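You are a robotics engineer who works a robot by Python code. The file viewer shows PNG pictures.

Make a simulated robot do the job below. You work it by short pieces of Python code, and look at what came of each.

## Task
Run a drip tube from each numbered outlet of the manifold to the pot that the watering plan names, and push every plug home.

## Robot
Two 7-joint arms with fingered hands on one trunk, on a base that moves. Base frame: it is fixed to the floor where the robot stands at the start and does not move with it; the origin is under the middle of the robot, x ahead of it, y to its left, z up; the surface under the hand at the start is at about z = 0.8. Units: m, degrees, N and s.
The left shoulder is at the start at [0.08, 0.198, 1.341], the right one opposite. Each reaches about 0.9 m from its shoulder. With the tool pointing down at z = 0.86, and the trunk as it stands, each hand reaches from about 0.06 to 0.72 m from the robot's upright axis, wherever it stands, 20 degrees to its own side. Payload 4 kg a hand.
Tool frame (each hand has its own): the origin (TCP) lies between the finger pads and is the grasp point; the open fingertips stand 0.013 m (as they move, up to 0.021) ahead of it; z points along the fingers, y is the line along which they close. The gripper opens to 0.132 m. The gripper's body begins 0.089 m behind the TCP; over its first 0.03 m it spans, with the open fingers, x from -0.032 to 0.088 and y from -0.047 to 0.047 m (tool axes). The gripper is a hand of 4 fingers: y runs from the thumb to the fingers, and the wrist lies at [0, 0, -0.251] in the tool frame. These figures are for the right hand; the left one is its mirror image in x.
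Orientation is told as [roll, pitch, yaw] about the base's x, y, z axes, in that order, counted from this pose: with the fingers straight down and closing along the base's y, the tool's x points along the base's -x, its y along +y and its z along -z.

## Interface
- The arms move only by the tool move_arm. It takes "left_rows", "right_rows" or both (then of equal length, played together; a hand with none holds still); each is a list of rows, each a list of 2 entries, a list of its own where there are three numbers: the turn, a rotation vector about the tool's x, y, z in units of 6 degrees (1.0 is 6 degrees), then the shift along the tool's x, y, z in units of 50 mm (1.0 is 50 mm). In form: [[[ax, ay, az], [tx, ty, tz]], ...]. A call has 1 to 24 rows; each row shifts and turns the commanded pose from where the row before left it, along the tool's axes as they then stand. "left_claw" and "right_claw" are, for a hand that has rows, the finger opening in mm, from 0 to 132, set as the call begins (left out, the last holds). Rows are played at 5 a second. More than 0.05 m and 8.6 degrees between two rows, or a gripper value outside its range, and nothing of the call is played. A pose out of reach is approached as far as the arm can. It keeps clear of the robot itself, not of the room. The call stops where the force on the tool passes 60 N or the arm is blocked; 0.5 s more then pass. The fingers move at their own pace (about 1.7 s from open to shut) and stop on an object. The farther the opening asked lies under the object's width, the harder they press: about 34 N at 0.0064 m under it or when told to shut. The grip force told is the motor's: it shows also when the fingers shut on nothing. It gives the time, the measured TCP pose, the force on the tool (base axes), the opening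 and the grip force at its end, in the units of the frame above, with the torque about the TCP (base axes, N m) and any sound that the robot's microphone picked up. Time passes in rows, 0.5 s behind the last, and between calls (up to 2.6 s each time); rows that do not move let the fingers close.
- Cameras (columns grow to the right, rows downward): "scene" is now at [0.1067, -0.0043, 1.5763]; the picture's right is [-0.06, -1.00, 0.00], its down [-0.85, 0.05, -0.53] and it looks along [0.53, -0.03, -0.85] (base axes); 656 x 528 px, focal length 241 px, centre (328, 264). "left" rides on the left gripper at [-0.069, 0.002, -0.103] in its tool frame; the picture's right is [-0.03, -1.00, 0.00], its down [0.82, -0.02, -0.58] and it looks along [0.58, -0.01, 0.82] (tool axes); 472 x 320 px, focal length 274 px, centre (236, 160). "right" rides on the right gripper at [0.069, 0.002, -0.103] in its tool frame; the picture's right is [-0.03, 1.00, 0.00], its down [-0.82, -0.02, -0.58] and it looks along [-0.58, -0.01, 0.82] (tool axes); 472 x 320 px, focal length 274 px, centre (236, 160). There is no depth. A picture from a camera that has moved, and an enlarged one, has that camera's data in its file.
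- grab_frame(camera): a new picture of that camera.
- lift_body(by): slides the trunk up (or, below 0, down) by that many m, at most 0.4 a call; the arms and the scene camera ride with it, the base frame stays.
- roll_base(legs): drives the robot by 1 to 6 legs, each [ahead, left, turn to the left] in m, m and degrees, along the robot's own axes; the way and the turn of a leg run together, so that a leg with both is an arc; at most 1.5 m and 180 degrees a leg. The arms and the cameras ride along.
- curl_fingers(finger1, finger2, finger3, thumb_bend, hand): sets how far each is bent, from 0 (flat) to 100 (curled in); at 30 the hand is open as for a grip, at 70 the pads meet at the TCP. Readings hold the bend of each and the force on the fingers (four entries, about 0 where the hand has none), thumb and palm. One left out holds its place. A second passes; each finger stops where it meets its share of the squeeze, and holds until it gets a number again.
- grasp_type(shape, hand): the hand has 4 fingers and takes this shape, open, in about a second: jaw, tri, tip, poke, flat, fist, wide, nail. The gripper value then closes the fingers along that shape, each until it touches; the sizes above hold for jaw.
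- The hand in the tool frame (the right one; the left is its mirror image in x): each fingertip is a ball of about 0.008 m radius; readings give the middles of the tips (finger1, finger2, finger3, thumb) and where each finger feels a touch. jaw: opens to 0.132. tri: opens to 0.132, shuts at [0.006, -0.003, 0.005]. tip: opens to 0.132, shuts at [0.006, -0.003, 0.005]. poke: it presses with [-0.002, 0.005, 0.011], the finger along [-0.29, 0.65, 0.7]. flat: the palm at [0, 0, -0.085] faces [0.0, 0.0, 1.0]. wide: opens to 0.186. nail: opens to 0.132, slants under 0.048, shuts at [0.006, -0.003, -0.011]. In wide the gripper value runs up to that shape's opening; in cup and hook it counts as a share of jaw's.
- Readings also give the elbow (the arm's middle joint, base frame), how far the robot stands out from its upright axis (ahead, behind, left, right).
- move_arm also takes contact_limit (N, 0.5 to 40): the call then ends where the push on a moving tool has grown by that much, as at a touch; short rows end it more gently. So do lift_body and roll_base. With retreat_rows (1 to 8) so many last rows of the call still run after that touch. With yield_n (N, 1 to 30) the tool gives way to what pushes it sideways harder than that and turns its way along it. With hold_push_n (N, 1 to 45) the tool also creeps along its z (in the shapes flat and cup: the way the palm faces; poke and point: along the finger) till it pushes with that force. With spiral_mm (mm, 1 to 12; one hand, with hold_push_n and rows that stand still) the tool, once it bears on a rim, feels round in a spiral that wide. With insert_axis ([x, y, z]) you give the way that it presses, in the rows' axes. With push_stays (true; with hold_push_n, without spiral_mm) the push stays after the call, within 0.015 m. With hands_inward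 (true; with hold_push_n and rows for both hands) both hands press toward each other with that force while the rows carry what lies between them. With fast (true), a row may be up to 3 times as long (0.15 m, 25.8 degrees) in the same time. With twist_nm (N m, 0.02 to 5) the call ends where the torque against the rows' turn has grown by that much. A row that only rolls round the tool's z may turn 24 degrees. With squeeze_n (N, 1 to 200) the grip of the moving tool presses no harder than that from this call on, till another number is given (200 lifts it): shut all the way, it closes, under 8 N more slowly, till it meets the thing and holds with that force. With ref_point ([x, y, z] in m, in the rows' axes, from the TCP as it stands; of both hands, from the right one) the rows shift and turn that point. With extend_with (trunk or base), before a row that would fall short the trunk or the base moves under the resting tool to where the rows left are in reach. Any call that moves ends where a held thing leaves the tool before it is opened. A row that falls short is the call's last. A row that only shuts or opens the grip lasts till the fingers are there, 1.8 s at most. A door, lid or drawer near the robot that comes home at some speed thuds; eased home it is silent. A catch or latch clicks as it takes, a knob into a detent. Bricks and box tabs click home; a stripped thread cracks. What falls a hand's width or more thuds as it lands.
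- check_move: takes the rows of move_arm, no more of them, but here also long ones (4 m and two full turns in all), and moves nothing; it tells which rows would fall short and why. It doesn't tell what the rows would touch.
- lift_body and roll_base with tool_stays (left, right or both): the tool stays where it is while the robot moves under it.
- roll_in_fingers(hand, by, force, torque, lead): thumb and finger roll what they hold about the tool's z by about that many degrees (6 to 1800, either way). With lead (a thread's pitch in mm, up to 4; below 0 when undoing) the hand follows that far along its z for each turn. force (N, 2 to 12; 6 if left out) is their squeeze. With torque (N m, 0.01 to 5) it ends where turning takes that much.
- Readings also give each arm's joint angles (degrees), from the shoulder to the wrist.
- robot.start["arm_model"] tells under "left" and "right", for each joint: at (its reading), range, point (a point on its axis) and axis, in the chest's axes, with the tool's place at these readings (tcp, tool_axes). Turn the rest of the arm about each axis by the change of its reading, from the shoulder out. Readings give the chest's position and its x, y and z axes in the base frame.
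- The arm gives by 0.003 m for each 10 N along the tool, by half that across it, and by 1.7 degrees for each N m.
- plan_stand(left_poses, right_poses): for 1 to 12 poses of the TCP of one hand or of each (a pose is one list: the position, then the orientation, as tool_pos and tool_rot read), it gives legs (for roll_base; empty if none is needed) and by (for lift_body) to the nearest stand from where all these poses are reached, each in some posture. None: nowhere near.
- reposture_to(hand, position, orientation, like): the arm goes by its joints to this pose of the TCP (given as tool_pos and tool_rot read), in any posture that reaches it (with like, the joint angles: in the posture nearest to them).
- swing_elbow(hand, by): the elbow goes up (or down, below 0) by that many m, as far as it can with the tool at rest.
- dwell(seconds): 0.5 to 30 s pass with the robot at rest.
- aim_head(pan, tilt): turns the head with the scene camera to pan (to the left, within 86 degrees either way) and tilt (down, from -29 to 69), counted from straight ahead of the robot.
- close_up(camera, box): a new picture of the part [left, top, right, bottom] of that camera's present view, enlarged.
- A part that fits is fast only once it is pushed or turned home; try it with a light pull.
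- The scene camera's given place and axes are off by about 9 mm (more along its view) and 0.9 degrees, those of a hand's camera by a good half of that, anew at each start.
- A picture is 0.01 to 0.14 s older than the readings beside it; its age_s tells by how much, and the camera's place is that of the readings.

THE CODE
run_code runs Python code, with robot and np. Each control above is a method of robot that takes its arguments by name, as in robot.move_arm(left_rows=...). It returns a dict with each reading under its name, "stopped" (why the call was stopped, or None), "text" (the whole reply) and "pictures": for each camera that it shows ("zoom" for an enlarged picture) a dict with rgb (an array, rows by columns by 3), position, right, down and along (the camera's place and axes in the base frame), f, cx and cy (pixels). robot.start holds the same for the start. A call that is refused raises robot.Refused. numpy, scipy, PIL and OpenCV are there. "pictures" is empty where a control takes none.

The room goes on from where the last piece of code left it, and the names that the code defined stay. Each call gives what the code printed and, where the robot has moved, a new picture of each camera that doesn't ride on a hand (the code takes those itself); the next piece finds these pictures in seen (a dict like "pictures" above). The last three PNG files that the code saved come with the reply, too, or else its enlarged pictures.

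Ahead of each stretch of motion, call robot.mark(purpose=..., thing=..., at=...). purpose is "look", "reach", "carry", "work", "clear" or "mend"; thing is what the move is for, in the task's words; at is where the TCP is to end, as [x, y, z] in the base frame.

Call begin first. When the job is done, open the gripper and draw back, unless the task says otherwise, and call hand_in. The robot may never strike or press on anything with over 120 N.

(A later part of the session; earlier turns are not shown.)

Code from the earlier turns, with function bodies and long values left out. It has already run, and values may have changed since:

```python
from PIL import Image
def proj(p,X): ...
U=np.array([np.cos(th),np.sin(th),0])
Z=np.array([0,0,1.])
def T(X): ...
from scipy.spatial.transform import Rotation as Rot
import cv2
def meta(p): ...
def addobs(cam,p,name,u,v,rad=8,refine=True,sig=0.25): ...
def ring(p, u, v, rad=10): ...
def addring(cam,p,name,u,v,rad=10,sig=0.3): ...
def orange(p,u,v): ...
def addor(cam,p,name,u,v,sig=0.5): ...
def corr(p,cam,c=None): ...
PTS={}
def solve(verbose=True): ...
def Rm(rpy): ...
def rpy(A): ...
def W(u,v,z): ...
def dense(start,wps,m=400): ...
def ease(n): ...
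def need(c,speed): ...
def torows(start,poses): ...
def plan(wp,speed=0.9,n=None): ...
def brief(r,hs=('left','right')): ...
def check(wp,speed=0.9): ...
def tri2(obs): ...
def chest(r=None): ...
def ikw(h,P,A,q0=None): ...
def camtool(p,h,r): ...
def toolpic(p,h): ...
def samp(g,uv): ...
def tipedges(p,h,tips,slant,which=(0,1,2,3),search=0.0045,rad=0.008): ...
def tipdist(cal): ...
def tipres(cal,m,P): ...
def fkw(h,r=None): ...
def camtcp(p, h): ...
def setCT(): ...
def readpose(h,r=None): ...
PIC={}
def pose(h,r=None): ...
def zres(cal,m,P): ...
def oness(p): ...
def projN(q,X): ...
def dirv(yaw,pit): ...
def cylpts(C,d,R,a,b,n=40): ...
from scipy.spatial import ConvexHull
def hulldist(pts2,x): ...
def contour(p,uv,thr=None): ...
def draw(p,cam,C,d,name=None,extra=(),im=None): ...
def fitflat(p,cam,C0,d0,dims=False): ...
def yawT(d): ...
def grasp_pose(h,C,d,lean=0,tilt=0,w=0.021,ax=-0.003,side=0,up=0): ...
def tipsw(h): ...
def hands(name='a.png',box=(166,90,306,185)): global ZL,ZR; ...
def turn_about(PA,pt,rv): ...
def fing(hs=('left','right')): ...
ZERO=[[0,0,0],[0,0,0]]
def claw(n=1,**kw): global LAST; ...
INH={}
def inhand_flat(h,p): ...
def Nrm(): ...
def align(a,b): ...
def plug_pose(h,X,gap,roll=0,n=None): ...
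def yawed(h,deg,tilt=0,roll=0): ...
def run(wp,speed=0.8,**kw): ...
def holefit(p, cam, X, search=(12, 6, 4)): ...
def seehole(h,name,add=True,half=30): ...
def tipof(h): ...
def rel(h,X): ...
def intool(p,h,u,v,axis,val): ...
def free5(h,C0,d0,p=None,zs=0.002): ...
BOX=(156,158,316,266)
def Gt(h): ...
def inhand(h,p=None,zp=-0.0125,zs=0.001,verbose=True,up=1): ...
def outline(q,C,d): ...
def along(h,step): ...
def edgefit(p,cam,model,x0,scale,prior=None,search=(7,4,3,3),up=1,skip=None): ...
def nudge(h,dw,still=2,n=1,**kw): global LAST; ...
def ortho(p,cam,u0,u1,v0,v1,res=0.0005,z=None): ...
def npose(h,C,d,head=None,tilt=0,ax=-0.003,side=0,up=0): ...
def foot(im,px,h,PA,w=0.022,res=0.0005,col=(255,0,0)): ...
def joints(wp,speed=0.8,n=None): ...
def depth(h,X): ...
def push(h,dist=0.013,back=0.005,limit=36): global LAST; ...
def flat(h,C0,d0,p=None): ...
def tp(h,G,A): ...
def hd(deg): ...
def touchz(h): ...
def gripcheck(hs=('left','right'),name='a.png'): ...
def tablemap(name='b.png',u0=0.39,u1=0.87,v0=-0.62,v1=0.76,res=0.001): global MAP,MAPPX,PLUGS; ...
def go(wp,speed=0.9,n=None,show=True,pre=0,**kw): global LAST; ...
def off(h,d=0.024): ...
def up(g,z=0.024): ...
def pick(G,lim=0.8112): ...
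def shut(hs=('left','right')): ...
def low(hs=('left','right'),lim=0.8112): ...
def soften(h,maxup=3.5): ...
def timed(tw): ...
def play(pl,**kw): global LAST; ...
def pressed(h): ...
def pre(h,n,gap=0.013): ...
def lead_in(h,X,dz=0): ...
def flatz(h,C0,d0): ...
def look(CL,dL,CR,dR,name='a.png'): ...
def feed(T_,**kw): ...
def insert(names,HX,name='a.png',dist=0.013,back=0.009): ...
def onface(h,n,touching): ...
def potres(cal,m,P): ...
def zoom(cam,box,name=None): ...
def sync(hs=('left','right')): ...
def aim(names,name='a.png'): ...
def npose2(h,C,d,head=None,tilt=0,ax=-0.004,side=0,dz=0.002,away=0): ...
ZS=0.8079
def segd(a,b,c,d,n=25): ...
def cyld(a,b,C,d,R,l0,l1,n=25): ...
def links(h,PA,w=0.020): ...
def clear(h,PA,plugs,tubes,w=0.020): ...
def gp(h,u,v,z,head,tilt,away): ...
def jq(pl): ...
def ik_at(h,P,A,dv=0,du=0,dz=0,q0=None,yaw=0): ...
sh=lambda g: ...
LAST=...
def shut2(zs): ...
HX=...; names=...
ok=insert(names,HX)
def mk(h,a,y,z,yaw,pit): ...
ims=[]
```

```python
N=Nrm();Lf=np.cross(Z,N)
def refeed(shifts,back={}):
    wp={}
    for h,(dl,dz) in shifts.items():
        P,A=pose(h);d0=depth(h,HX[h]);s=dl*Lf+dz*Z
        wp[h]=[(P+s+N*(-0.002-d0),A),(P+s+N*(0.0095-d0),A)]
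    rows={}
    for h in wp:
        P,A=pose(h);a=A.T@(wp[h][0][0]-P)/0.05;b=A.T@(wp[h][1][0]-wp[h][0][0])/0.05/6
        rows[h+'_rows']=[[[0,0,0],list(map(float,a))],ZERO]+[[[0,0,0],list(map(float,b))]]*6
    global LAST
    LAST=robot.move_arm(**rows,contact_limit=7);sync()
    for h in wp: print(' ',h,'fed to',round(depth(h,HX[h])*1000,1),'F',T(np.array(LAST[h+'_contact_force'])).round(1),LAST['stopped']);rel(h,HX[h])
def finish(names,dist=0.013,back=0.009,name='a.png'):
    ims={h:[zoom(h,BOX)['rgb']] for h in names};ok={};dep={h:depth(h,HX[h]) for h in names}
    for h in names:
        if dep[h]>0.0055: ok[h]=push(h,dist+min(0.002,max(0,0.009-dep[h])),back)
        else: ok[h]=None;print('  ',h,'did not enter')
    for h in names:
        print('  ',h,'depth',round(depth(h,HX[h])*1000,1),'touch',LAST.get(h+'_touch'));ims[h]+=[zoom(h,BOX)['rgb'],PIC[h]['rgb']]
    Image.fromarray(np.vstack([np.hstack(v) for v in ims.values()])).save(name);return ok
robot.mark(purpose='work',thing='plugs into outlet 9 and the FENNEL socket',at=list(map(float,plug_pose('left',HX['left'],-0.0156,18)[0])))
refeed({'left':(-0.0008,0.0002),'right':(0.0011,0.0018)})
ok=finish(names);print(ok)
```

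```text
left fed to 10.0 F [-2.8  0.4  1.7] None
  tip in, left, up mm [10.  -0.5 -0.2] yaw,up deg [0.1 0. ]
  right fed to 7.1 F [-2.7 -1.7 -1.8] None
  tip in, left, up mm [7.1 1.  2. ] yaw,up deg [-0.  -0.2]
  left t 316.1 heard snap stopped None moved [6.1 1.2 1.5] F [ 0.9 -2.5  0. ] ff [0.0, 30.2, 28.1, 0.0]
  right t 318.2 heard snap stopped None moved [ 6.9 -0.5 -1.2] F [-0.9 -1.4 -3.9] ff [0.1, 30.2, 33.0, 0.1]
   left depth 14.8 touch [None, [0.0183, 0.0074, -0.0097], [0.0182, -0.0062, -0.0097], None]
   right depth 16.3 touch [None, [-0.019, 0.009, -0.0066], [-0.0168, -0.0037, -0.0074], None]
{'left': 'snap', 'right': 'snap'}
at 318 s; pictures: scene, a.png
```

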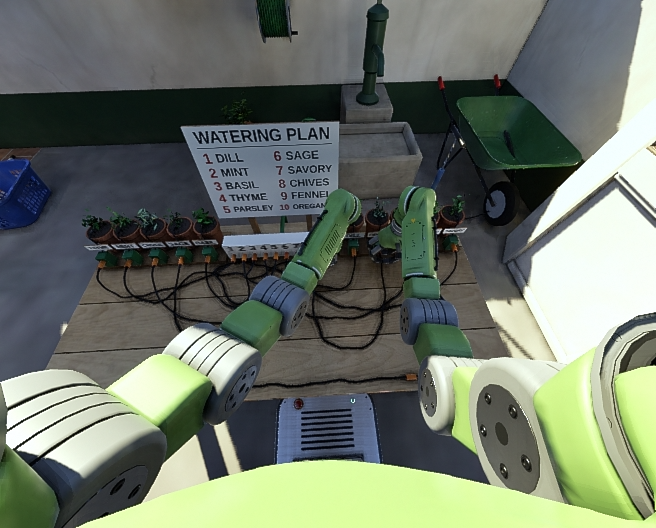

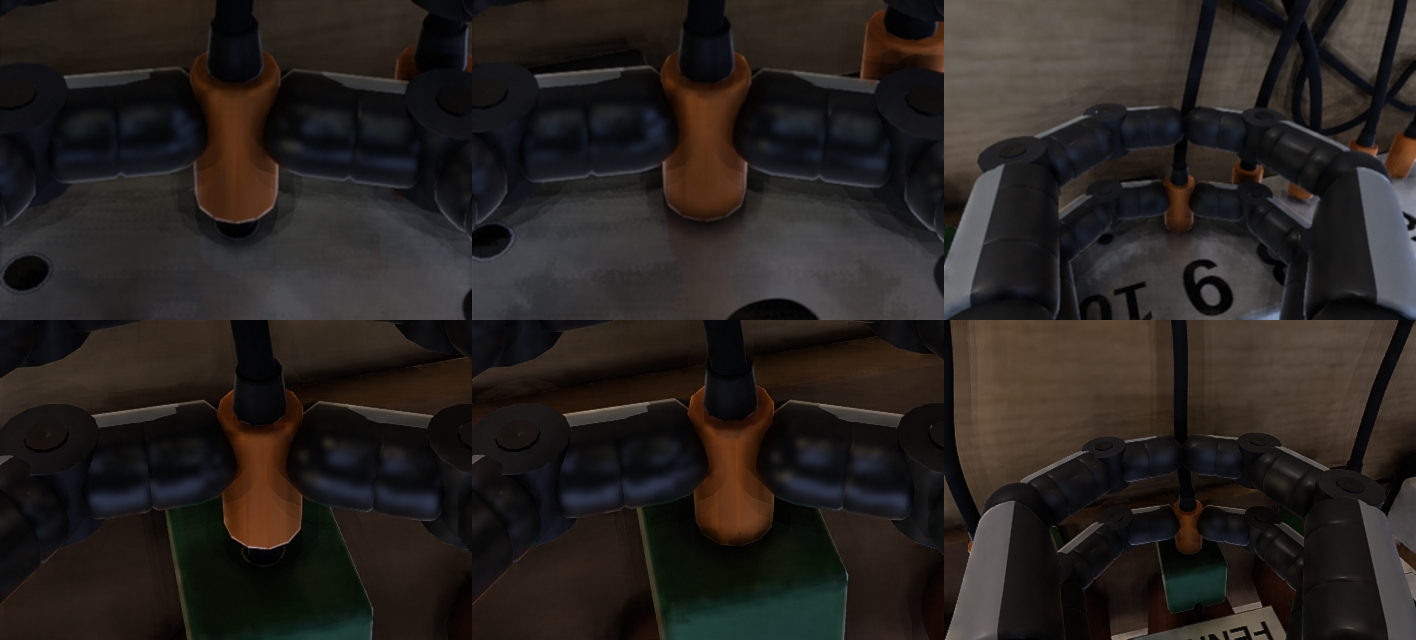

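```python
CL,dL=W(0.4268,0.451,ZS),hd(89)
CR,dR=W(0.4287,-0.304,ZS),hd(-90)
gL=npose2('left',CL,dL,head=89,tilt=0)
gR=npose2('right',CR,dR,head=-88,tilt=0)
wp={'left':[off('left'),(W(0.752,-0.045,0.880),yawed('left',8,4,13)),(W(0.60,0.19,0.868),yawed('left',46,7,2)),(W(0.46,0.385,0.842),yawed('left',80,2,0)),up(gL,0.022)],
    'right':[off('right'),(W(0.745,-0.275,0.878),yawed('right',-10,3,8)),(W(0.59,-0.285,0.862),yawed('right',-48,4,0)),(W(0.455,-0.285,0.838),yawed('right',-80,1,0)),up(gR,0.022)]}
Q=joints(wp,0.85)
print(Q['left'][-1].round(),Q['right'][-1].round(),ikw('left',*gL,Q['left'][-1]),ikw('right',*gR,Q['right'][-1]))
rows,ps=plan(wp,0.8);print(len(ps['left']),robot.check_move(**rows)['text'][:400])
```

```text
left 18 rows; max err 0.0 min q [-30. -39.  10.  34. 115. 133.  54.] max q [ 72.  36.  69. 110. 130. 141.  80.] max step [10. 17. 20. 15.  2.  3.  5.]
  right 18 rows; max err 0.0 min q [  3. -54.  16.  48. 121. 122.  35.] max q [ 14.  13.  60. 136. 143. 143. 122.] max step [ 2. 11. 20. 15.  4.  5.  7.]
[ 72. -29.  46.  89. 130. 135.  57.] [ 14. -54.  16. 136. 138. 122. 122.] (array([ 72.0449, -23.4101,  35.3609,  92.793 , 131.5865, 132.3824,  58.3805]), np.float64(0.0005289598815736103)) (array([ 13.7226, -51.3917,  12.6717, 133.8534, 140.8825, 116.694 , 125.2655]), np.float64(0.0018677862444272562))
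19 right hand would fall short: row 15, 16, 17, 18, 19 (row 15: the arm would meet the robot's body; short by 0.014 m and 3.0 degrees; no clear posture reaches the last pose from here; it does with the base 0.071 m ahead and 0.071 to the left; it does with the tool turned by [-12.0, -9.0, 0.0] degrees about the base axes; with extend_with the robot looks for a place from which the rows are in reach)
at 318 s; pictures: scene
```

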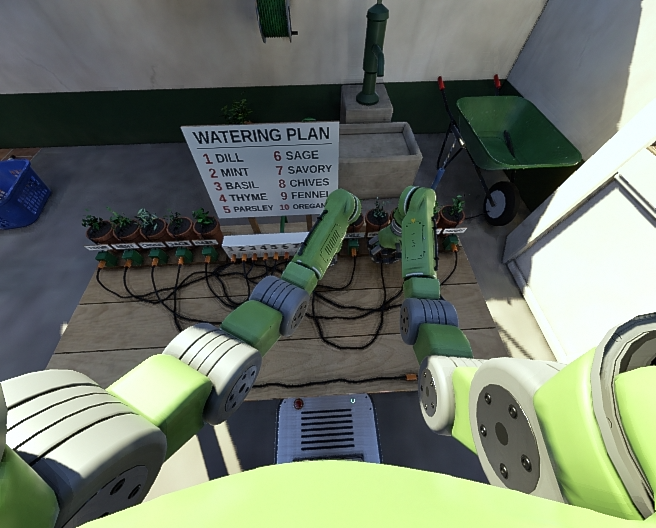

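```python
c,CA=chest();B0=np.r_[c[:2],0];print(T(B0))
def back_(g,du,dv,yaw):
    Rz=Rot.from_rotvec(Z*np.radians(yaw)).as_matrix()
    return (B0+Rz.T@(g[0]-B0-W(du,dv,0)),Rz.T@g[1])
def okpath(h,ws):
    rows=torows(pose(h),ws);t=robot.check_move(**{h+'_rows':rows})['text'].split('\n')[0];return 'ok' if 'every row is in reach' in t else t[:110]
eL=plug_pose('left',PTS['o10'],-0.021,18);eR=plug_pose('right',PTS['OREGANO'],-0.021,0)
for du,dv,yaw in ((0,0,-10),(0,0,-15),(0,0,-20),(0,0.05,-10),(0,0.05,-15),(0,0.08,-15),(-0.03,0.04,-15),(-0.04,0,0),(-0.08,0,0),(0,0.06,0),(0,0.1,0)):
    b=lambda g:back_(g,du,dv,yaw)
    r1=okpath('right',[off('right'),b((W(0.59,-0.285,0.862),yawed('right',-48,4,0))),b(up(gR,0.022)),b(gR),b(up(gR,0.05))])
    qL,e1=ikw('left',*b(eL));qR,e2=ikw('right',*b(eR));qJ,e3=ikw('left',*b(gL),Q['left'][-1]);qK,e4=ikw('right',*b(gR),Q['right'][-1])
    print(du,dv,yaw,r1,'| o10',qL[3].round(),round(e1,1),'ORE',qR[3].round(),round(e2,1),'JL',qJ.round(),'JR',qK.round())
```

```text
[ 0.2536 -0.0615  0.    ]
0 0 -10 ok | o10 36.0 0.0 ORE 49.0 0.0 JL [ 89. -23.  37.  90. 132. 132.  52.] JR [ -4. -46.  15. 130. 137. 123. 130.]
0 0 -15 ok | o10 35.0 0.0 ORE 45.0 0.0 JL [ 97. -22.  38.  88. 132. 131.  49.] JR [-11. -43.  16. 127. 135. 126. 130.]
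0 0 -20 ok | o10 34.0 0.0 ORE 38.0 0.0 JL [105. -21.  40.  85. 133. 130.  47.] JR [-17. -40.  17. 125. 134. 129. 129.]
0 0.05 -10 right hand would fall short: row 3, 4, 5 (row 3: the arm would meet the robot's body; short by 0.064 m and 16. | o10 37.0 0.0 ORE 44.0 0.0 JL [ 87. -27.  29. 104. 130. 134.  53.] JR [ 16. -44.  17. 128. 136. 125. 109.]
0 0.05 -15 right hand would fall short: row 3, 4, 5 (row 3: the arm would meet the robot's body; short by 0.022 m and 5.0 | o10 36.0 0.0 ORE 38.0 0.0 JL [ 95. -27.  30. 103. 130. 134.  49.] JR [  7. -41.  18. 125. 135. 127. 111.]
0 0.08 -15 right hand would fall short: row 3, 4, 5 (row 3: the arm would meet the robot's body; short by 0.03 m and 7.0  | o10 37.0 0.0 ORE 32.0 0.0 JL [ 94. -30.  26. 110. 130. 134.  50.] JR [ 16. -39.  19. 123. 134. 129. 101.]
-0.03 0.04 -15 ok | o10 38.0 0.0 ORE 19.0 0.3 JL [ 90. -25.  32.  98. 131. 133.  55.] JR [  1. -37.  19. 122. 132. 131. 115.]
-0.04 0 0 right hand would fall short: row 3, 4, 5 (row 3: the arm would meet the robot's body; short by 0.053 m and 13. | o10 19.0 5.6 ORE 47.0 0.0 JL [ 65. -22.  38.  89. 132. 131.  66.] JR [ 10. -45.  16. 129. 137. 124. 125.]
-0.08 0 0 right hand would fall short: row 3, 4, 5 (row 3: the arm would meet the robot's body; short by 0.025 m and 6.0 | o10 19.0 30.8 ORE 32.0 0.0 JL [ 59. -20.  40.  83. 133. 130.  73.] JR [  8. -38.  18. 123. 133. 130. 124.]
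0 0.06 0 right hand would fall short: row 3, 4, 5 (row 3: the arm would meet the robot's body; short by 0.087 m and 21. | o10 19.0 5.4 ORE 49.0 0.0 JL [ 68. -29.  26. 108. 130. 134.  61.] JR [ 41. -47.  16. 130. 138. 122.  95.]
0 0.1 0 right hand would fall short: row 3, 4, 5 (row 3: the arm would meet the robot's body; short by 0.068 m and 16. | o10 19.0 23.2 ORE 45.0 0.0 JL [ 64. -33.  22. 116. 131. 133.  66.] JR [ 52. -42.  18. 126. 135. 126.  81.]
at 318 s; pictures: scene
```

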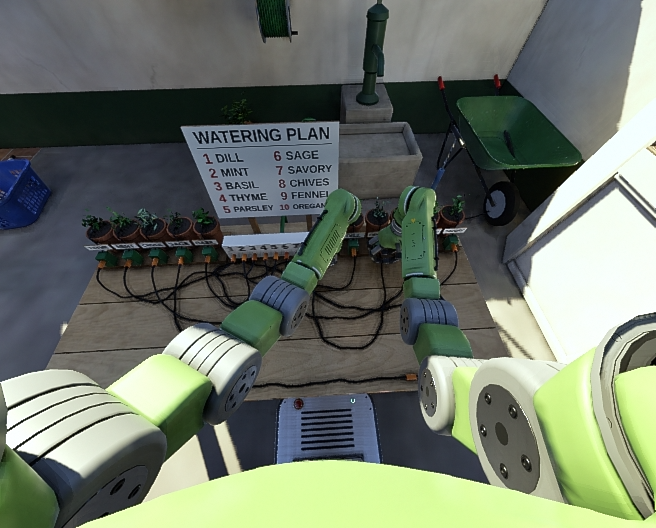

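```python
YAW=-13
b=lambda g:back_(g,0,0,YAW)
hR=b(up(gR,0.026));print(T(hR[0]))
wp={'left':[off('left'),(W(0.752,-0.045,0.880),yawed('left',8,4,13)),(W(0.60,0.19,0.868),yawed('left',46,7,2)),(W(0.46,0.385,0.842),yawed('left',80,2,0)),up(gL,0.026)],
    'right':[off('right'),(W(0.745,-0.272,0.878),yawed('right',-10,3,8)),(W(0.60,-0.255,0.858),yawed('right',-45,4,0)),hR]}
Q=joints(wp,0.85)
rows,ps=plan(wp,0.8);print(len(ps['left']),robot.check_move(**rows)['text'][:300])
for yw in (-11,-13,-15):
    b=lambda g:back_(g,0,0,yw)
    print(yw,okpath('left',[off('left'),wp['left'][2],up(gL,0.026),b(up(gL,0.026)),b(gL),b(up(gL,0.05))]),
      okpath('right',[off('right'),wp['right'][2],b(up(gR,0.026)),b(up(gR,0.012)),b(gR),b((gR[0]-0.008*U,gR[1])),b(up(gR,0.03)),b((W(0.47,-0.31,0.855),yawed('right',-80,4,0))),b((W(0.56,-0.36,0.88),yawed('right',-60,6,0)))]))
```

```text
[ 0.4732 -0.2371  0.8249]
  left 18 rows; max err 0.0 min q [-30. -39.  10.  34. 115. 133.  54.] max q [ 72.  36.  69. 110. 129. 141.  80.] max step [10. 17. 20. 15.  2.  3.  5.]
  right 18 rows; max err 0.0 min q [ -9. -46.  21.  48. 121. 132.  35.] max q [  8.  13.  60. 130. 143. 143. 125.] max step [ 2. 10. 18. 14.  3.  4.  8.]
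19 every row is in reach
left fingertips at the last pose, as now bent (base frame): [[0.494, 0.332, 0.834], [0.505, 0.367, 0.837], [0.483, 0.371, 0.836], [0.479, 0.335, 0.834]]
right fingertips at the last pose, as now bent (base frame): [[0.431, -0.293, 0.836], [0.441, -0.328, 0.838], [0.419, -0.33, 
-11 ok ok
-13 ok ok
-15 ok ok
at 318 s; pictures: scene
```

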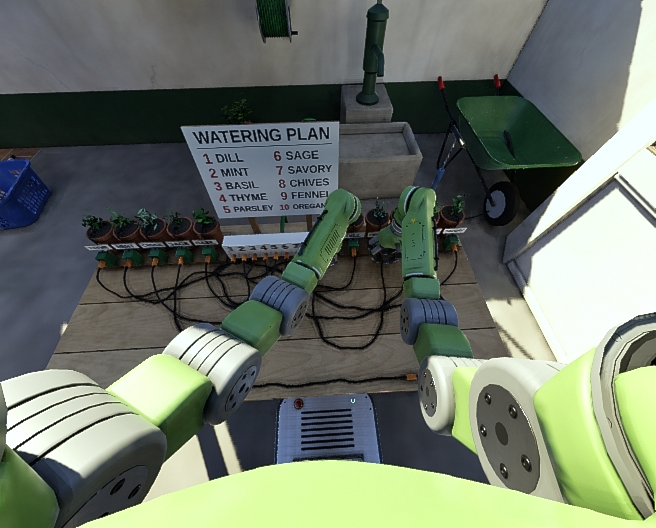

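```python
robot.mark(purpose='reach',thing='the two plugs of the drip tube for outlet 10',at=list(map(float,up(gL,0.026)[0])))
r=run(wp,0.8,pre=1,left_claw=20,right_claw=20)
if r and not r['stopped']:
    LAST=robot.roll_base(legs=[[0,0,YAW]],tool_stays='left');sync()
    print(LAST['clock'],LAST['stopped'],T(chest()[0]),[T(a).round(3) for a in chest()[1]],T(pose('left')[0]),T(pose('right')[0]),T(up(gL,0.026)[0]),T(up(gR,0.026)[0]),LAST['left_joint angles'],LAST['right_joint angles'])
    try: CL,dL,CR,dR=look(CL,dL,CR,dR)
    except Exception as e:
        print(e);hands(box=BOX)
```

```text
t 323.9 stopped None chest z 1.3175 heard None
   at left [0.4242 0.4276 0.8239] err [-2.2 -1.4 -1. ] 0.3 rows 19 F [-0.6  1.  -0.6]
   at right [ 0.472  -0.2361  0.826 ] err [-1.2  1.1  1.1] 0.4 rows 19 F [ 0.7 -0.7  0.9]
326.2 None [ 0.248  -0.0586  1.3175] [array([ 0.974, -0.224,  0.   ]), array([ 0.224,  0.974, -0.   ]), array([0.   , 0.001, 1.   ])] [0.4239 0.4275 0.8241] [ 0.4273 -0.2816  0.8258] [0.4264 0.429  0.8249] [ 0.4281 -0.282   0.8249] [93.5, -15.4, 24.9, 102.3, 122.1, 145.6, 40.2] [-8.2, -41.4, 13.3, 134.5, 129.4, 135.1, 122.6]
  plug left [0.4255 0.4495 0.8083] 90.3 (151, 53, 0.28)
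  plug right [ 0.4298 -0.3023  0.8082] -89.7 (148, 45, 0.24)
at 326 s; pictures: scene, a.png
```

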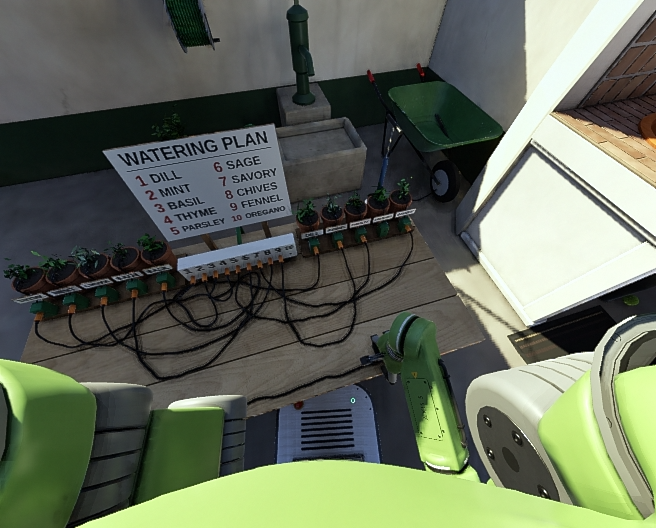

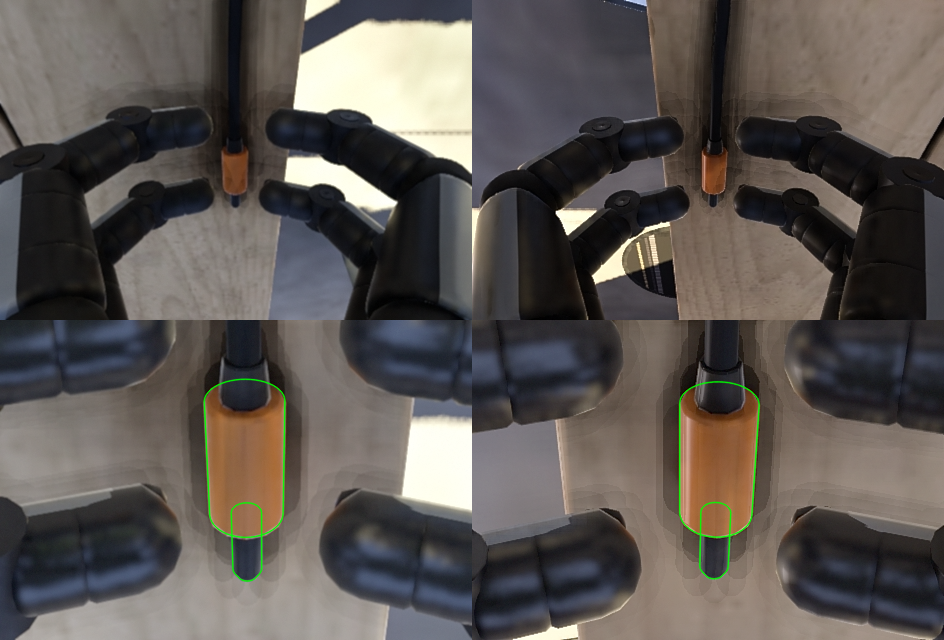

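```python
gL=npose2('left',np.r_[CL[:2],ZS],dL,head=90,tilt=-0.5,dz=0.0024)
gR=npose2('right',np.r_[CR[:2],ZS],dR,head=-89,tilt=-0.5,dz=0.0024)
robot.mark(purpose='reach',thing='the two plugs of the drip tube for outlet 10',at=list(map(float,gL[0])))
r=run({'left':[up(gL,0.013),gL],'right':[up(gR,0.013),gR]},n=5)
fing()
if r and low(lim=0.8120): shut2({'left':ZS,'right':ZS})
else: hands(box=BOX)
```

```text
t 327.7 stopped None chest z 1.3175 heard None
   at left [0.4256 0.4277 0.7991] err [ 0.1  0.3 -0.4] 0.1 rows 5 F [-0.1 -0.6 -0.4]
   at right [ 0.4294 -0.2797  0.8006] err [-0.1  0.5  1.2] 0.3 rows 5 F [-0.1  0.6 -0.2]
  left w 0.0207 g 0.0 ff [0.0, 0.0, 0.0, 0.1, 0.0, 0.0] tips [[-0.0183, 0.0178, -0.0111], [0.0178, 0.018, -0.0099], [0.0182, -0.0181, -0.0109], [-0.0188, -0.0179, -0.0104]] touch None
  right w 0.0206 g 0.2 ff [0.0, 0.1, 0.2, 0.0, 0.0, 0.0] tips [[0.0183, 0.0174, -0.0108], [-0.0183, 0.0178, -0.0109], [-0.0176, -0.0179, -0.0112], [0.0193, -0.0176, -0.0102]] touch None
  tips z {'left': array([0.8088, 0.8098]), 'right': array([0.8115, 0.8117])} [None, None]
  left ff [0.0, 28.0, 27.0, 0.1] touch z -0.00955 table z -0.0095 tips [[-0.0183, 0.0073, -0.0094], [0.019, 0.0116, -0.0115], [0.0176, -0.011, -0.0122], [-0.0175, -0.0093, -0.0104]]
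  left in hand: ahead,y,z mm [ 21.9   0.  -10.6] yaw,nose-down deg [-0.1 -4. ] (131, 58, 0.45)
  right ff [0.0, 25.5, 26.6, 0.0] touch z -0.006999999999999999 table z -0.0072 tips [[0.0177, 0.0069, -0.0097], [-0.0183, 0.0117, -0.0121], [-0.018, -0.0131, -0.0119], [0.0185, -0.008, -0.0095]]
  right in hand: ahead,y,z mm [23.5 -0.1 -9.5] yaw,nose-down deg [ 1.  -3.4] (119, 52, 0.42)
at 330 s; pictures: scene, a.png
```

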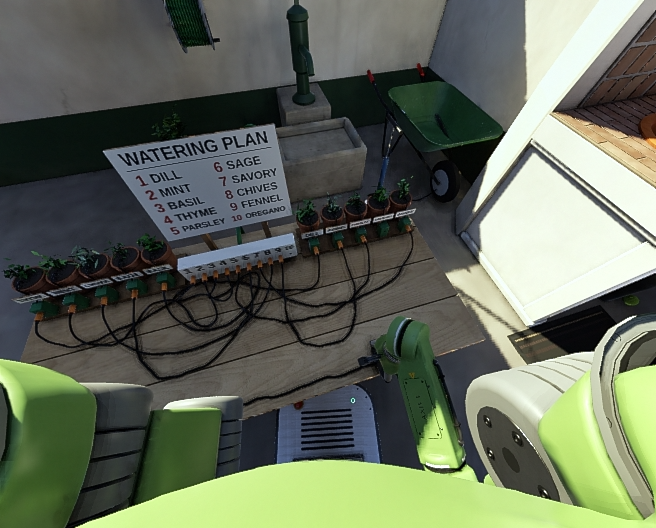

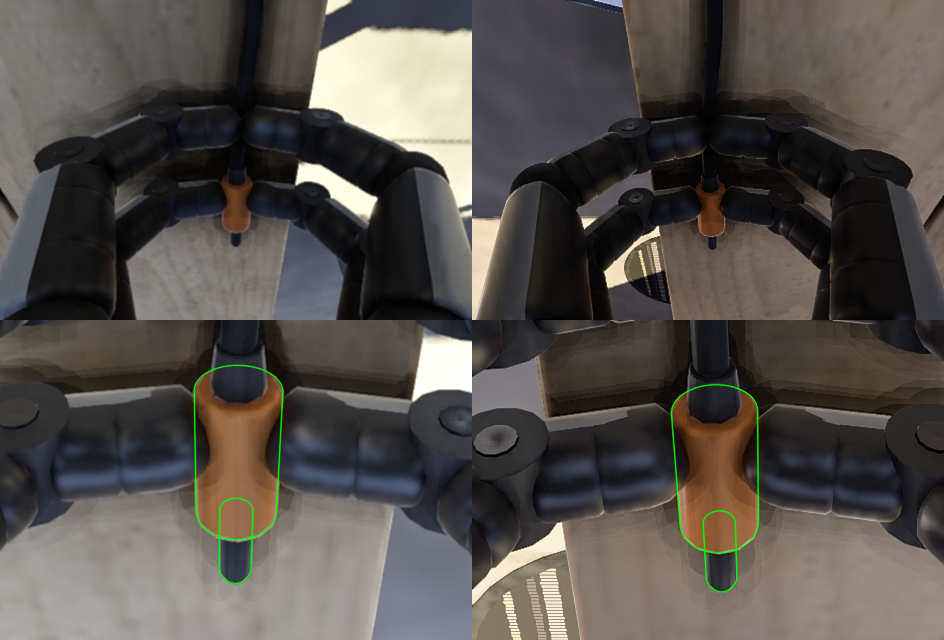

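```python
soften('left');soften('right')
ROLL={'left':18,'right':0}
pL=pre('left','o10');pR=pre('right','OREGANO')
tw={'left':[(4,(W(0.45,0.405,0.85),yawed('left',84,5,0))),(10,(W(0.56,0.25,0.886),yawed('left',60,9,0))),(16,(W(0.68,0.04,0.882),yawed('left',32,9,6))),(21,(W(0.747,-0.078,0.859),yawed('left',8,1,16))),(24,pL)],
    'right':[(4,(W(0.452,-0.30,0.85),yawed('right',-83,4,0))),(10,(W(0.56,-0.42,0.888),yawed('right',-58,6,0))),(16,(W(0.68,-0.463,0.885),yawed('right',-29,4,0))),(21,(W(0.752,-0.451,0.853),yawed('right',-6,-1,0))),(24,pR)]}
pl=timed(tw)
if pl: jq(pl)
```

```text
left 24 rows, max shift 0.87 max turn 5.7 ik err 0.0 J5,J6 max [130. 144.]
  right 24 rows, max shift 0.66 max turn 5.4 ik err 0.0 J5,J6 max [135. 145.]
  hands apart 0.355 0.707
  every row is in reach
left J6 [132. 134. 135. 137. 138. 139. 140. 141. 141. 141. 141. 143. 144. 144. 143. 142. 142. 140. 139. 137. 136. 135. 135. 135.] end [-21.  13.  47.  33. 117. 135.  73.]
right J6 [128. 132. 137. 141. 143. 145. 145. 145. 143. 141. 139. 138. 136. 134. 132. 131. 129. 128. 127. 127. 126. 126. 126. 126.] end [  7.  28.  22.  48. 135. 126.  27.]
at 330 s; pictures: scene
```

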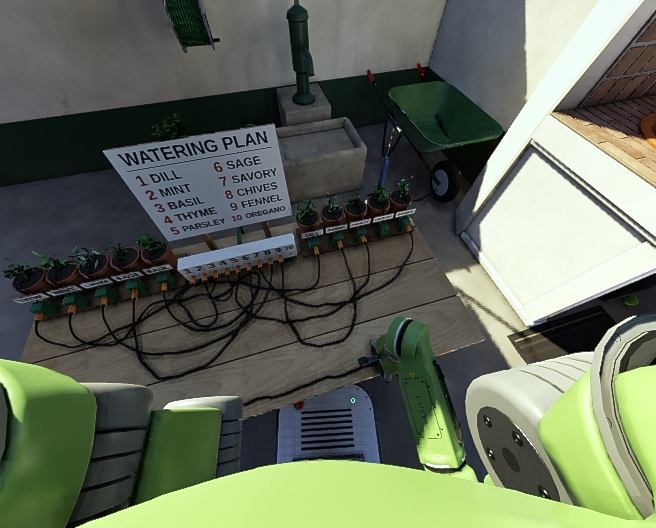

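```python
tw={'left':[(4,(W(0.45,0.405,0.845),yawed('left',84,7,0))),(10,(W(0.56,0.25,0.882),yawed('left',60,11,0))),(16,(W(0.68,0.04,0.880),yawed('left',32,10,6))),(21,(W(0.747,-0.078,0.859),yawed('left',8,1,16))),(24,pL)],
    'right':[(4,(W(0.452,-0.30,0.843),yawed('right',-83,7,0))),(10,(W(0.56,-0.42,0.882),yawed('right',-58,9,0))),(16,(W(0.68,-0.463,0.883),yawed('right',-29,4,0))),(21,(W(0.752,-0.451,0.853),yawed('right',-6,-1,0))),(24,pR)]}
pl=timed(tw)
if pl:
    robot.mark(purpose='carry',thing='drip tube to outlet 10 and the OREGANO socket',at=list(map(float,pL[0])))
    r=play(pl)
    names={'left':'o10','right':'OREGANO'}
    HX=aim(names)
```

```text
left 24 rows, max shift 0.87 max turn 5.7 ik err 0.0 J5,J6 max [130. 143.]
  right 24 rows, max shift 0.67 max turn 5.4 ik err 0.0 J5,J6 max [135. 141.]
  hands apart 0.355 0.707
  every row is in reach
t 335.5 stopped None chest z 1.3154 heard None
   at left [ 0.7723 -0.0931  0.841 ] err [ 0.4 -0.2 -0.7] F [ 0.1  0.  -1.1] q [-21.6, 20.5, 21.2, 59.6, 103.0, 151.5, 58.1]
   at right [ 0.7711 -0.4503  0.8402] err [-1.  -2.5 -1.9] F [-0.8  0.5 -0.6] q [6.8, 27.1, 21.0, 50.9, 133.0, 128.2, 25.3]
  left ff [0.0, 29.2, 28.3, 0.0] touch z -0.01035
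  left in hand: ahead,y,z mm [ 22.4  -0.1 -10.2] yaw,nose-down deg [ 0.1 -2.6] (130, 56, 0.6)
  hole o10 offset left,up, radius mm [ 1.01 -1.25  3.53] 40 0.26
  tip in, left, up mm [-11.3  -0.6  -0.5] yaw,up deg [ 0.3 -1. ]
  right ff [0.1, 27.5, 28.5, 0.1] touch z -0.0085
  right in hand: ahead,y,z mm [23.6  0.1 -9.6] yaw,nose-down deg [ 1.  -3.5] (121, 41, 0.46)
  hole OREGANO offset left,up, radius mm [1.06 0.28 3.53] 40 0.21
  tip in, left, up mm [-14.1  -3.7  -2.2] yaw,up deg [-0.5 -0.3]
at 335 s; pictures: scene, a.png
```

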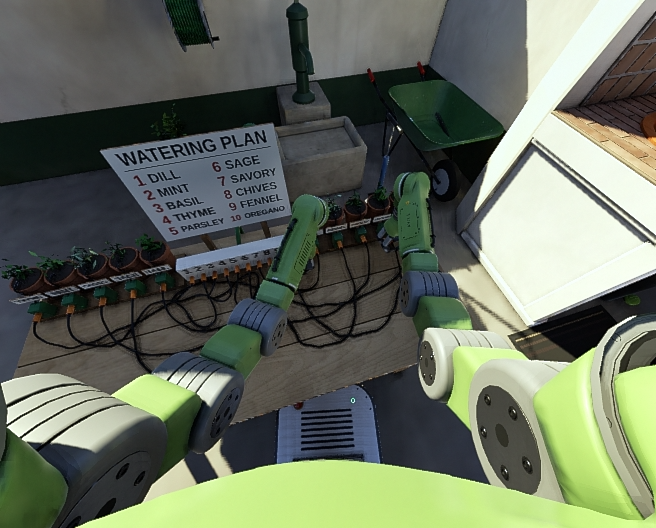

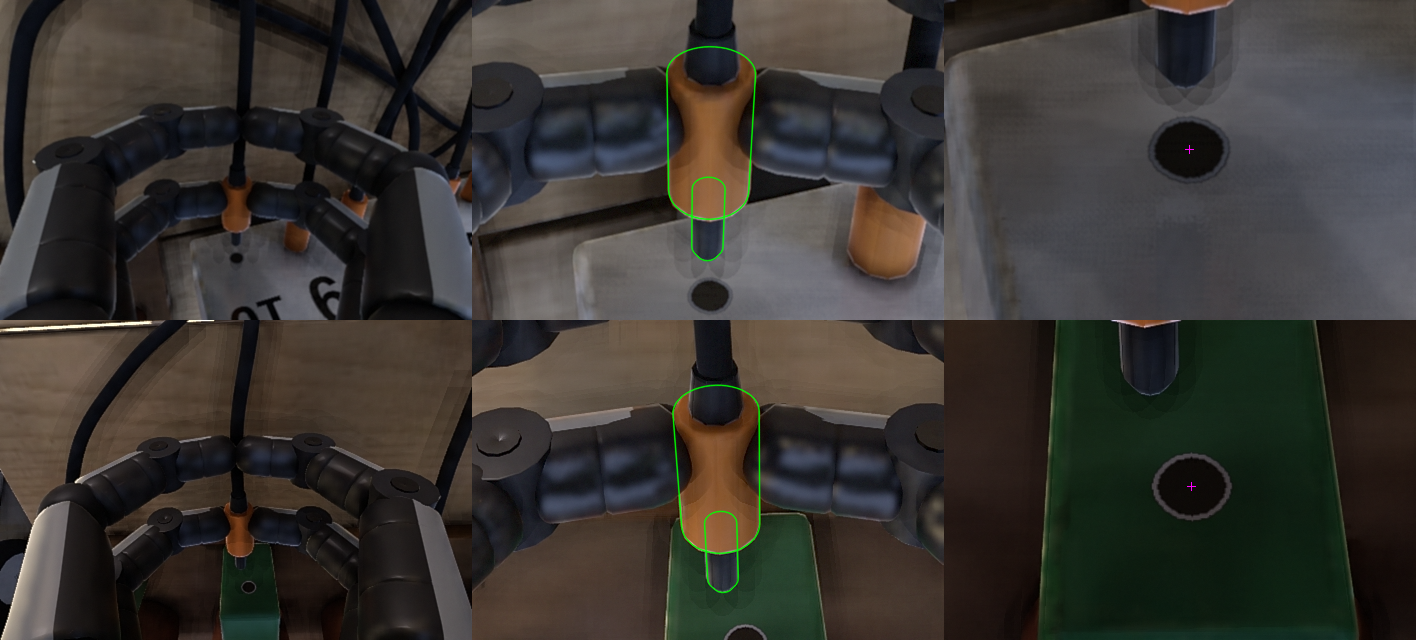

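```python
robot.mark(purpose='work',thing='plugs into outlet 10 and the OREGANO socket',at=list(map(float,plug_pose('left',HX['left'],-0.0156,18)[0])))
r=go({h:[plug_pose(h,HX[h],0.0045,ROLL[h])] for h in names},n=3)
ims=[];good=True
for h in names:
    X,i2=seehole(h,names[h],add=False);ims.append(i2)
    rel(h,HX[h])
    if X is not None:
        o=corr(PIC[h],h)['position'];w=(X-o)/np.linalg.norm(X-o);X=o+w*((PTS[names[h]]-o)@w);rel(h,X)
        if np.linalg.norm(X-HX[h])<0.002: HX[h]=0.3*HX[h]+0.7*X
        else: good=False
    else: good=False
Image.fromarray(np.hstack(ims)).save('b.png')
if good:
    rows={}
    for h in names:
        P,A=pose(h);t_,d_=tipof(h);e=HX[h]-t_;d0=-(e@N);s=e-N*(e@N)
        a=A.T@(s+N*0.0015)/0.05;b_=A.T@(N*(0.0095-d0-0.0015))/0.05/6
        rows[h+'_rows']=[[[0,0,0],list(map(float,a))]]+[[[0,0,0],list(map(float,b_))]]*6
    LAST=robot.move_arm(**rows,contact_limit=7);sync()
    for h in names: print(' ',h,'F',T(np.array(LAST[h+'_contact_force'])).round(1),LAST['stopped']);rel(h,HX[h])
    ok=finish(names);print(ok)
```

```text
t 336.6 stopped None chest z 1.3154 heard None
   at left [ 0.7794 -0.0919  0.841 ] err [0.1 0.4 0.3] 0.1 rows 3 F [-1.  -1.2  0. ]
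   at right [ 0.7821 -0.4479  0.8419] err [ 1.4 -1.  -0.3] 0.2 rows 3 F [ 0.1 -0.6 -0.2]
  hole o10 offset left,up, radius mm [1.03 0.3  3.5 ] 40 0.3
  tip in, left, up mm [-4.4  0.3  0.4] yaw,up deg [-0.1  0.1]
  tip in, left, up mm [-5.1  0.1 -0.6] yaw,up deg [-0.1  0.1]
  hole OREGANO offset left,up, radius mm [-0.02  0.86  3.51] 33 0.25
  tip in, left, up mm [-3.1 -0.9 -0.2] yaw,up deg [0.1 0.2]
  tip in, left, up mm [-3.4  0.2 -0.5] yaw,up deg [0.1 0.2]
  left F [-2.5  0.4  0.3] None
  tip in, left, up mm [ 8.1 -0.9  0.6] yaw,up deg [-0.1 -0.1]
  right F [-3.  -0.8  0.9] None
  tip in, left, up mm [ 8.2  0.4 -0.3] yaw,up deg [0.1 0.1]
  left t 340.7 heard snap stopped None moved [7.6 0.2 0.2] F [ 0.6 -0.7 -1. ] ff [0.0, 30.4, 28.3, 0.0]
  right t 342.9 heard snap stopped None moved [ 5.5 -0.   0.6] F [2.  1.8 1.5] ff [0.1, 28.8, 29.5, 0.0]
   left depth 15.3 touch [None, [0.0182, 0.0069, -0.0099], [0.0176, -0.0054, -0.0097], None]
   right depth 13.8 touch [None, [-0.0183, 0.0062, -0.009], [-0.0172, -0.0053, -0.0091], None]
{'left': 'snap', 'right': 'snap'}
at 343 s; pictures: scene, b.png, a.png
```

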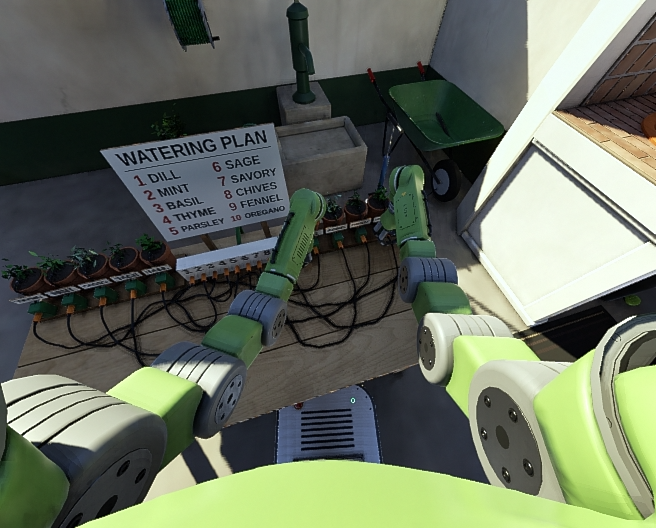

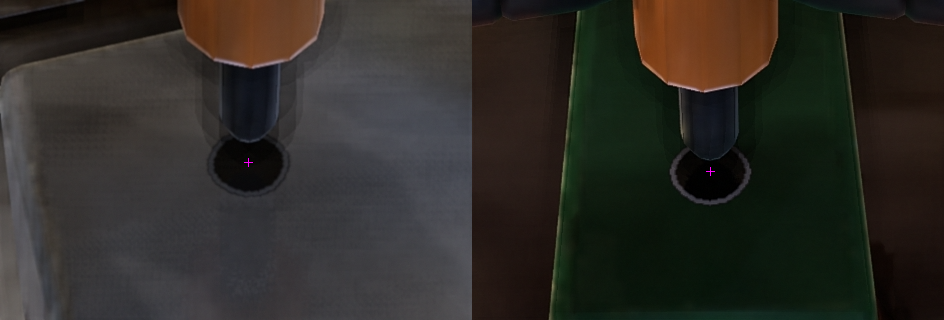

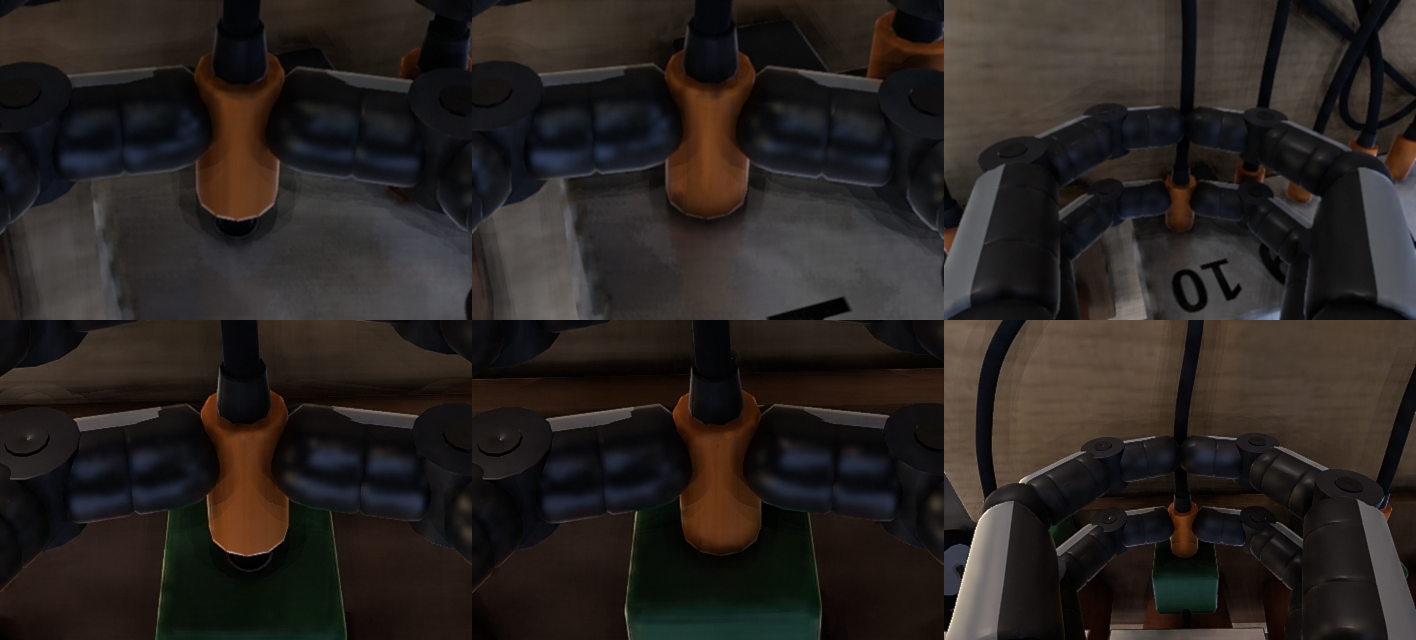

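```python
fL=(W(0.52,0.20,0.90),yawed('left',25,14,0));fR=(W(0.53,-0.40,0.90),yawed('right',-20,12,0))
w1={'left':[off('left'),(W(0.745,-0.08,0.885),yawed('left',3,6,12))],'right':[off('right'),(W(0.745,-0.445,0.885),yawed('right',-3,3,0))]}
joints({'left':w1['left']+[fL],'right':w1['right']+[fR]})
rows,ps=plan({'left':w1['left']+[fL],'right':w1['right']+[fR]},0.8);t=robot.check_move(**rows)['text'].split('\n')[0];print(t)
if 'every row is in reach' in t:
    robot.mark(purpose='clear',thing='plugs in outlet 10 and the OREGANO socket',at=list(map(float,fL[0])))
    r=run(w1,0.7,pre=1,left_claw=20,right_claw=20)
    if r and not r['stopped']: r=run({'left':[fL],'right':[fR]},0.8,left_claw=90,right_claw=90)
    tablemap()
```

```text
left 13 rows; max err 0.0 min q [-23. -57.  16.  32. 107. 122.  40.] max q [ 46.  26.  70. 141. 140. 147.  73.] max step [18. 16. 29. 25. 10.  9. 12.]
  right 13 rows; max err 0.0 min q [  6. -39.  16.  44. 128. 122.  25.] max q [ 17.  35.  63. 116. 137. 140.  30.] max step [ 1. 13. 15.  9.  2.  4.  2.]
left hand would fall short: row 11, 12, 13 (row 11: the arm would meet the robot's body; short by 0.039 m and 2.0 degrees; no clear posture reaches the last pose from here; it does with the base 0.1 m ahead and 0.0 to the left; it does with the tool turned by [-7.0, -13.0, -3.0] degrees about the base axes; with extend_with the robot looks for a place from which the rows are in reach)
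at 343 s; pictures: scene
```

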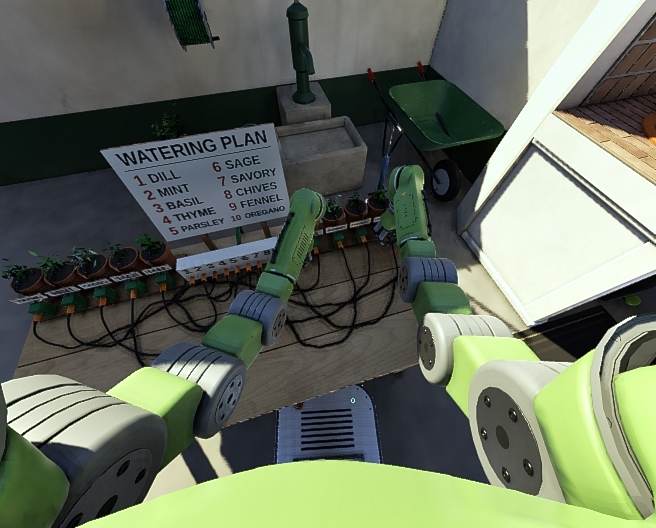

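```python
chosen=None
for u_,v_,ti in ((0.60,0.12,14),(0.61,0.08,14),(0.62,0.10,14),(0.64,0.08,14)):
    fL=(W(u_,v_,0.90),yawed('left',10,ti,0))
    rows,ps=plan({'left':w1['left']+[fL],'right':w1['right']+[fR]},0.8);t=robot.check_move(**rows)['text'].split('\n')[0];print(u_,v_,t[:100])
    if 'every row is in reach' in t: chosen=fL;break
if chosen:
    joints({'left':w1['left']+[fL],'right':w1['right']+[fR]})
    robot.mark(purpose='clear',thing='plugs in outlet 10 and the OREGANO socket',at=list(map(float,fL[0])))
    r=run(w1,0.7,pre=1,left_claw=20,right_claw=20)
    if r and not r['stopped']: r=run({'left':[fL],'right':[fR]},0.8,left_claw=90,right_claw=90)
    tablemap()
```

```text
0.6 0.12 left hand would fall short: row 9, 10 (row 9: the arm would meet the robot's body; short by 0.005 m 
0.61 0.08 every row is in reach
  left 9 rows; max err 0.0 min q [-23. -45.  16.  32. 108. 135.  62.] max q [ -2.  26.  69. 126. 124. 145.  73.] max step [ 6. 16. 29. 26.  7.  9.  9.]
  right 9 rows; max err 0.0 min q [  6. -39.  16.  44. 128. 122.  25.] max q [ 17.  35.  63. 116. 137. 140.  30.] max step [ 2. 18. 23. 14.  3.  5.  3.]
t 346.0 stopped None chest z 1.315 heard None
   at left [ 0.7398 -0.0788  0.8867] err [-5.2  1.2  1.7] 0.1 rows 3 F [-0.4 -0.7 -0.7]
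   at right [ 0.7421 -0.4431  0.8842] err [-2.9  1.9 -0.8] 0.4 rows 3 F [0.6 0.1 0.3]
t 348.6 stopped None chest z 1.32 heard None
   at left [0.6138 0.08   0.8965] err [ 3.8  0.  -3.5] 0.3 rows 7 F [ 0.7 -0.4 -0.5]
   at right [ 0.5329 -0.402   0.9002] err [ 2.9 -2.   0.2] 0.3 rows 7 F [-0.4  0.6  0.3]
[]
at 349 s; pictures: scene, b.png
```

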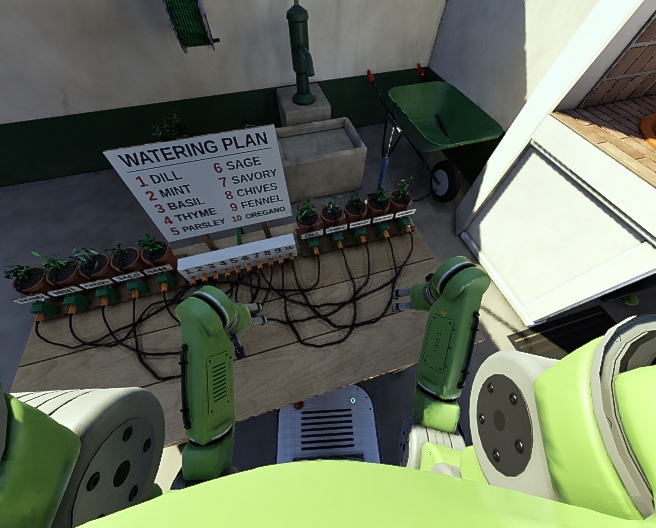

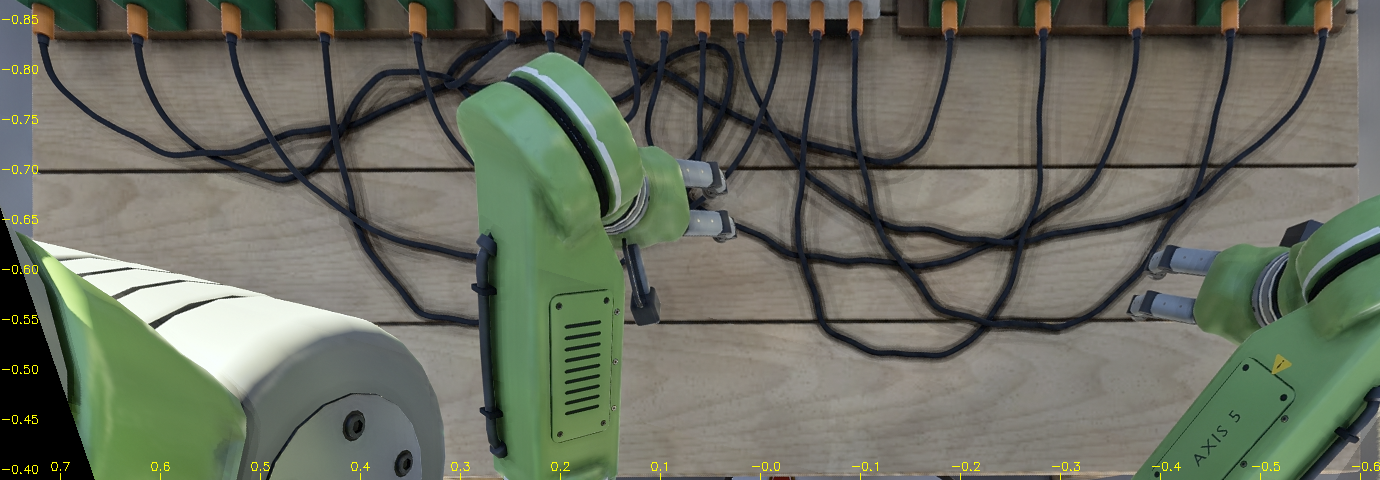

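```python
def zz_(box):
    p=zoom('scene',box);return (255*(p['rgb']/255.)**0.65).astype(np.uint8),p
a1,p1=zz_([170,222,240,292]);a2,p2=zz_([232,215,304,285])
Image.fromarray(np.hstack([a1,a2])).save('a.png')
b1,p3=zz_([5,255,100,330]);b2,p4=zz_([90,230,185,305])
Image.fromarray(np.hstack([b1,b2])).save('b.png')
c1,p5=zz_([295,175,425,262]);c2,p6=zz_([100,115,300,250])
Image.fromarray(np.hstack([c1,c2])).save('c.png')
```

```text
at 349 s; pictures: a.png, b.png, c.png
```

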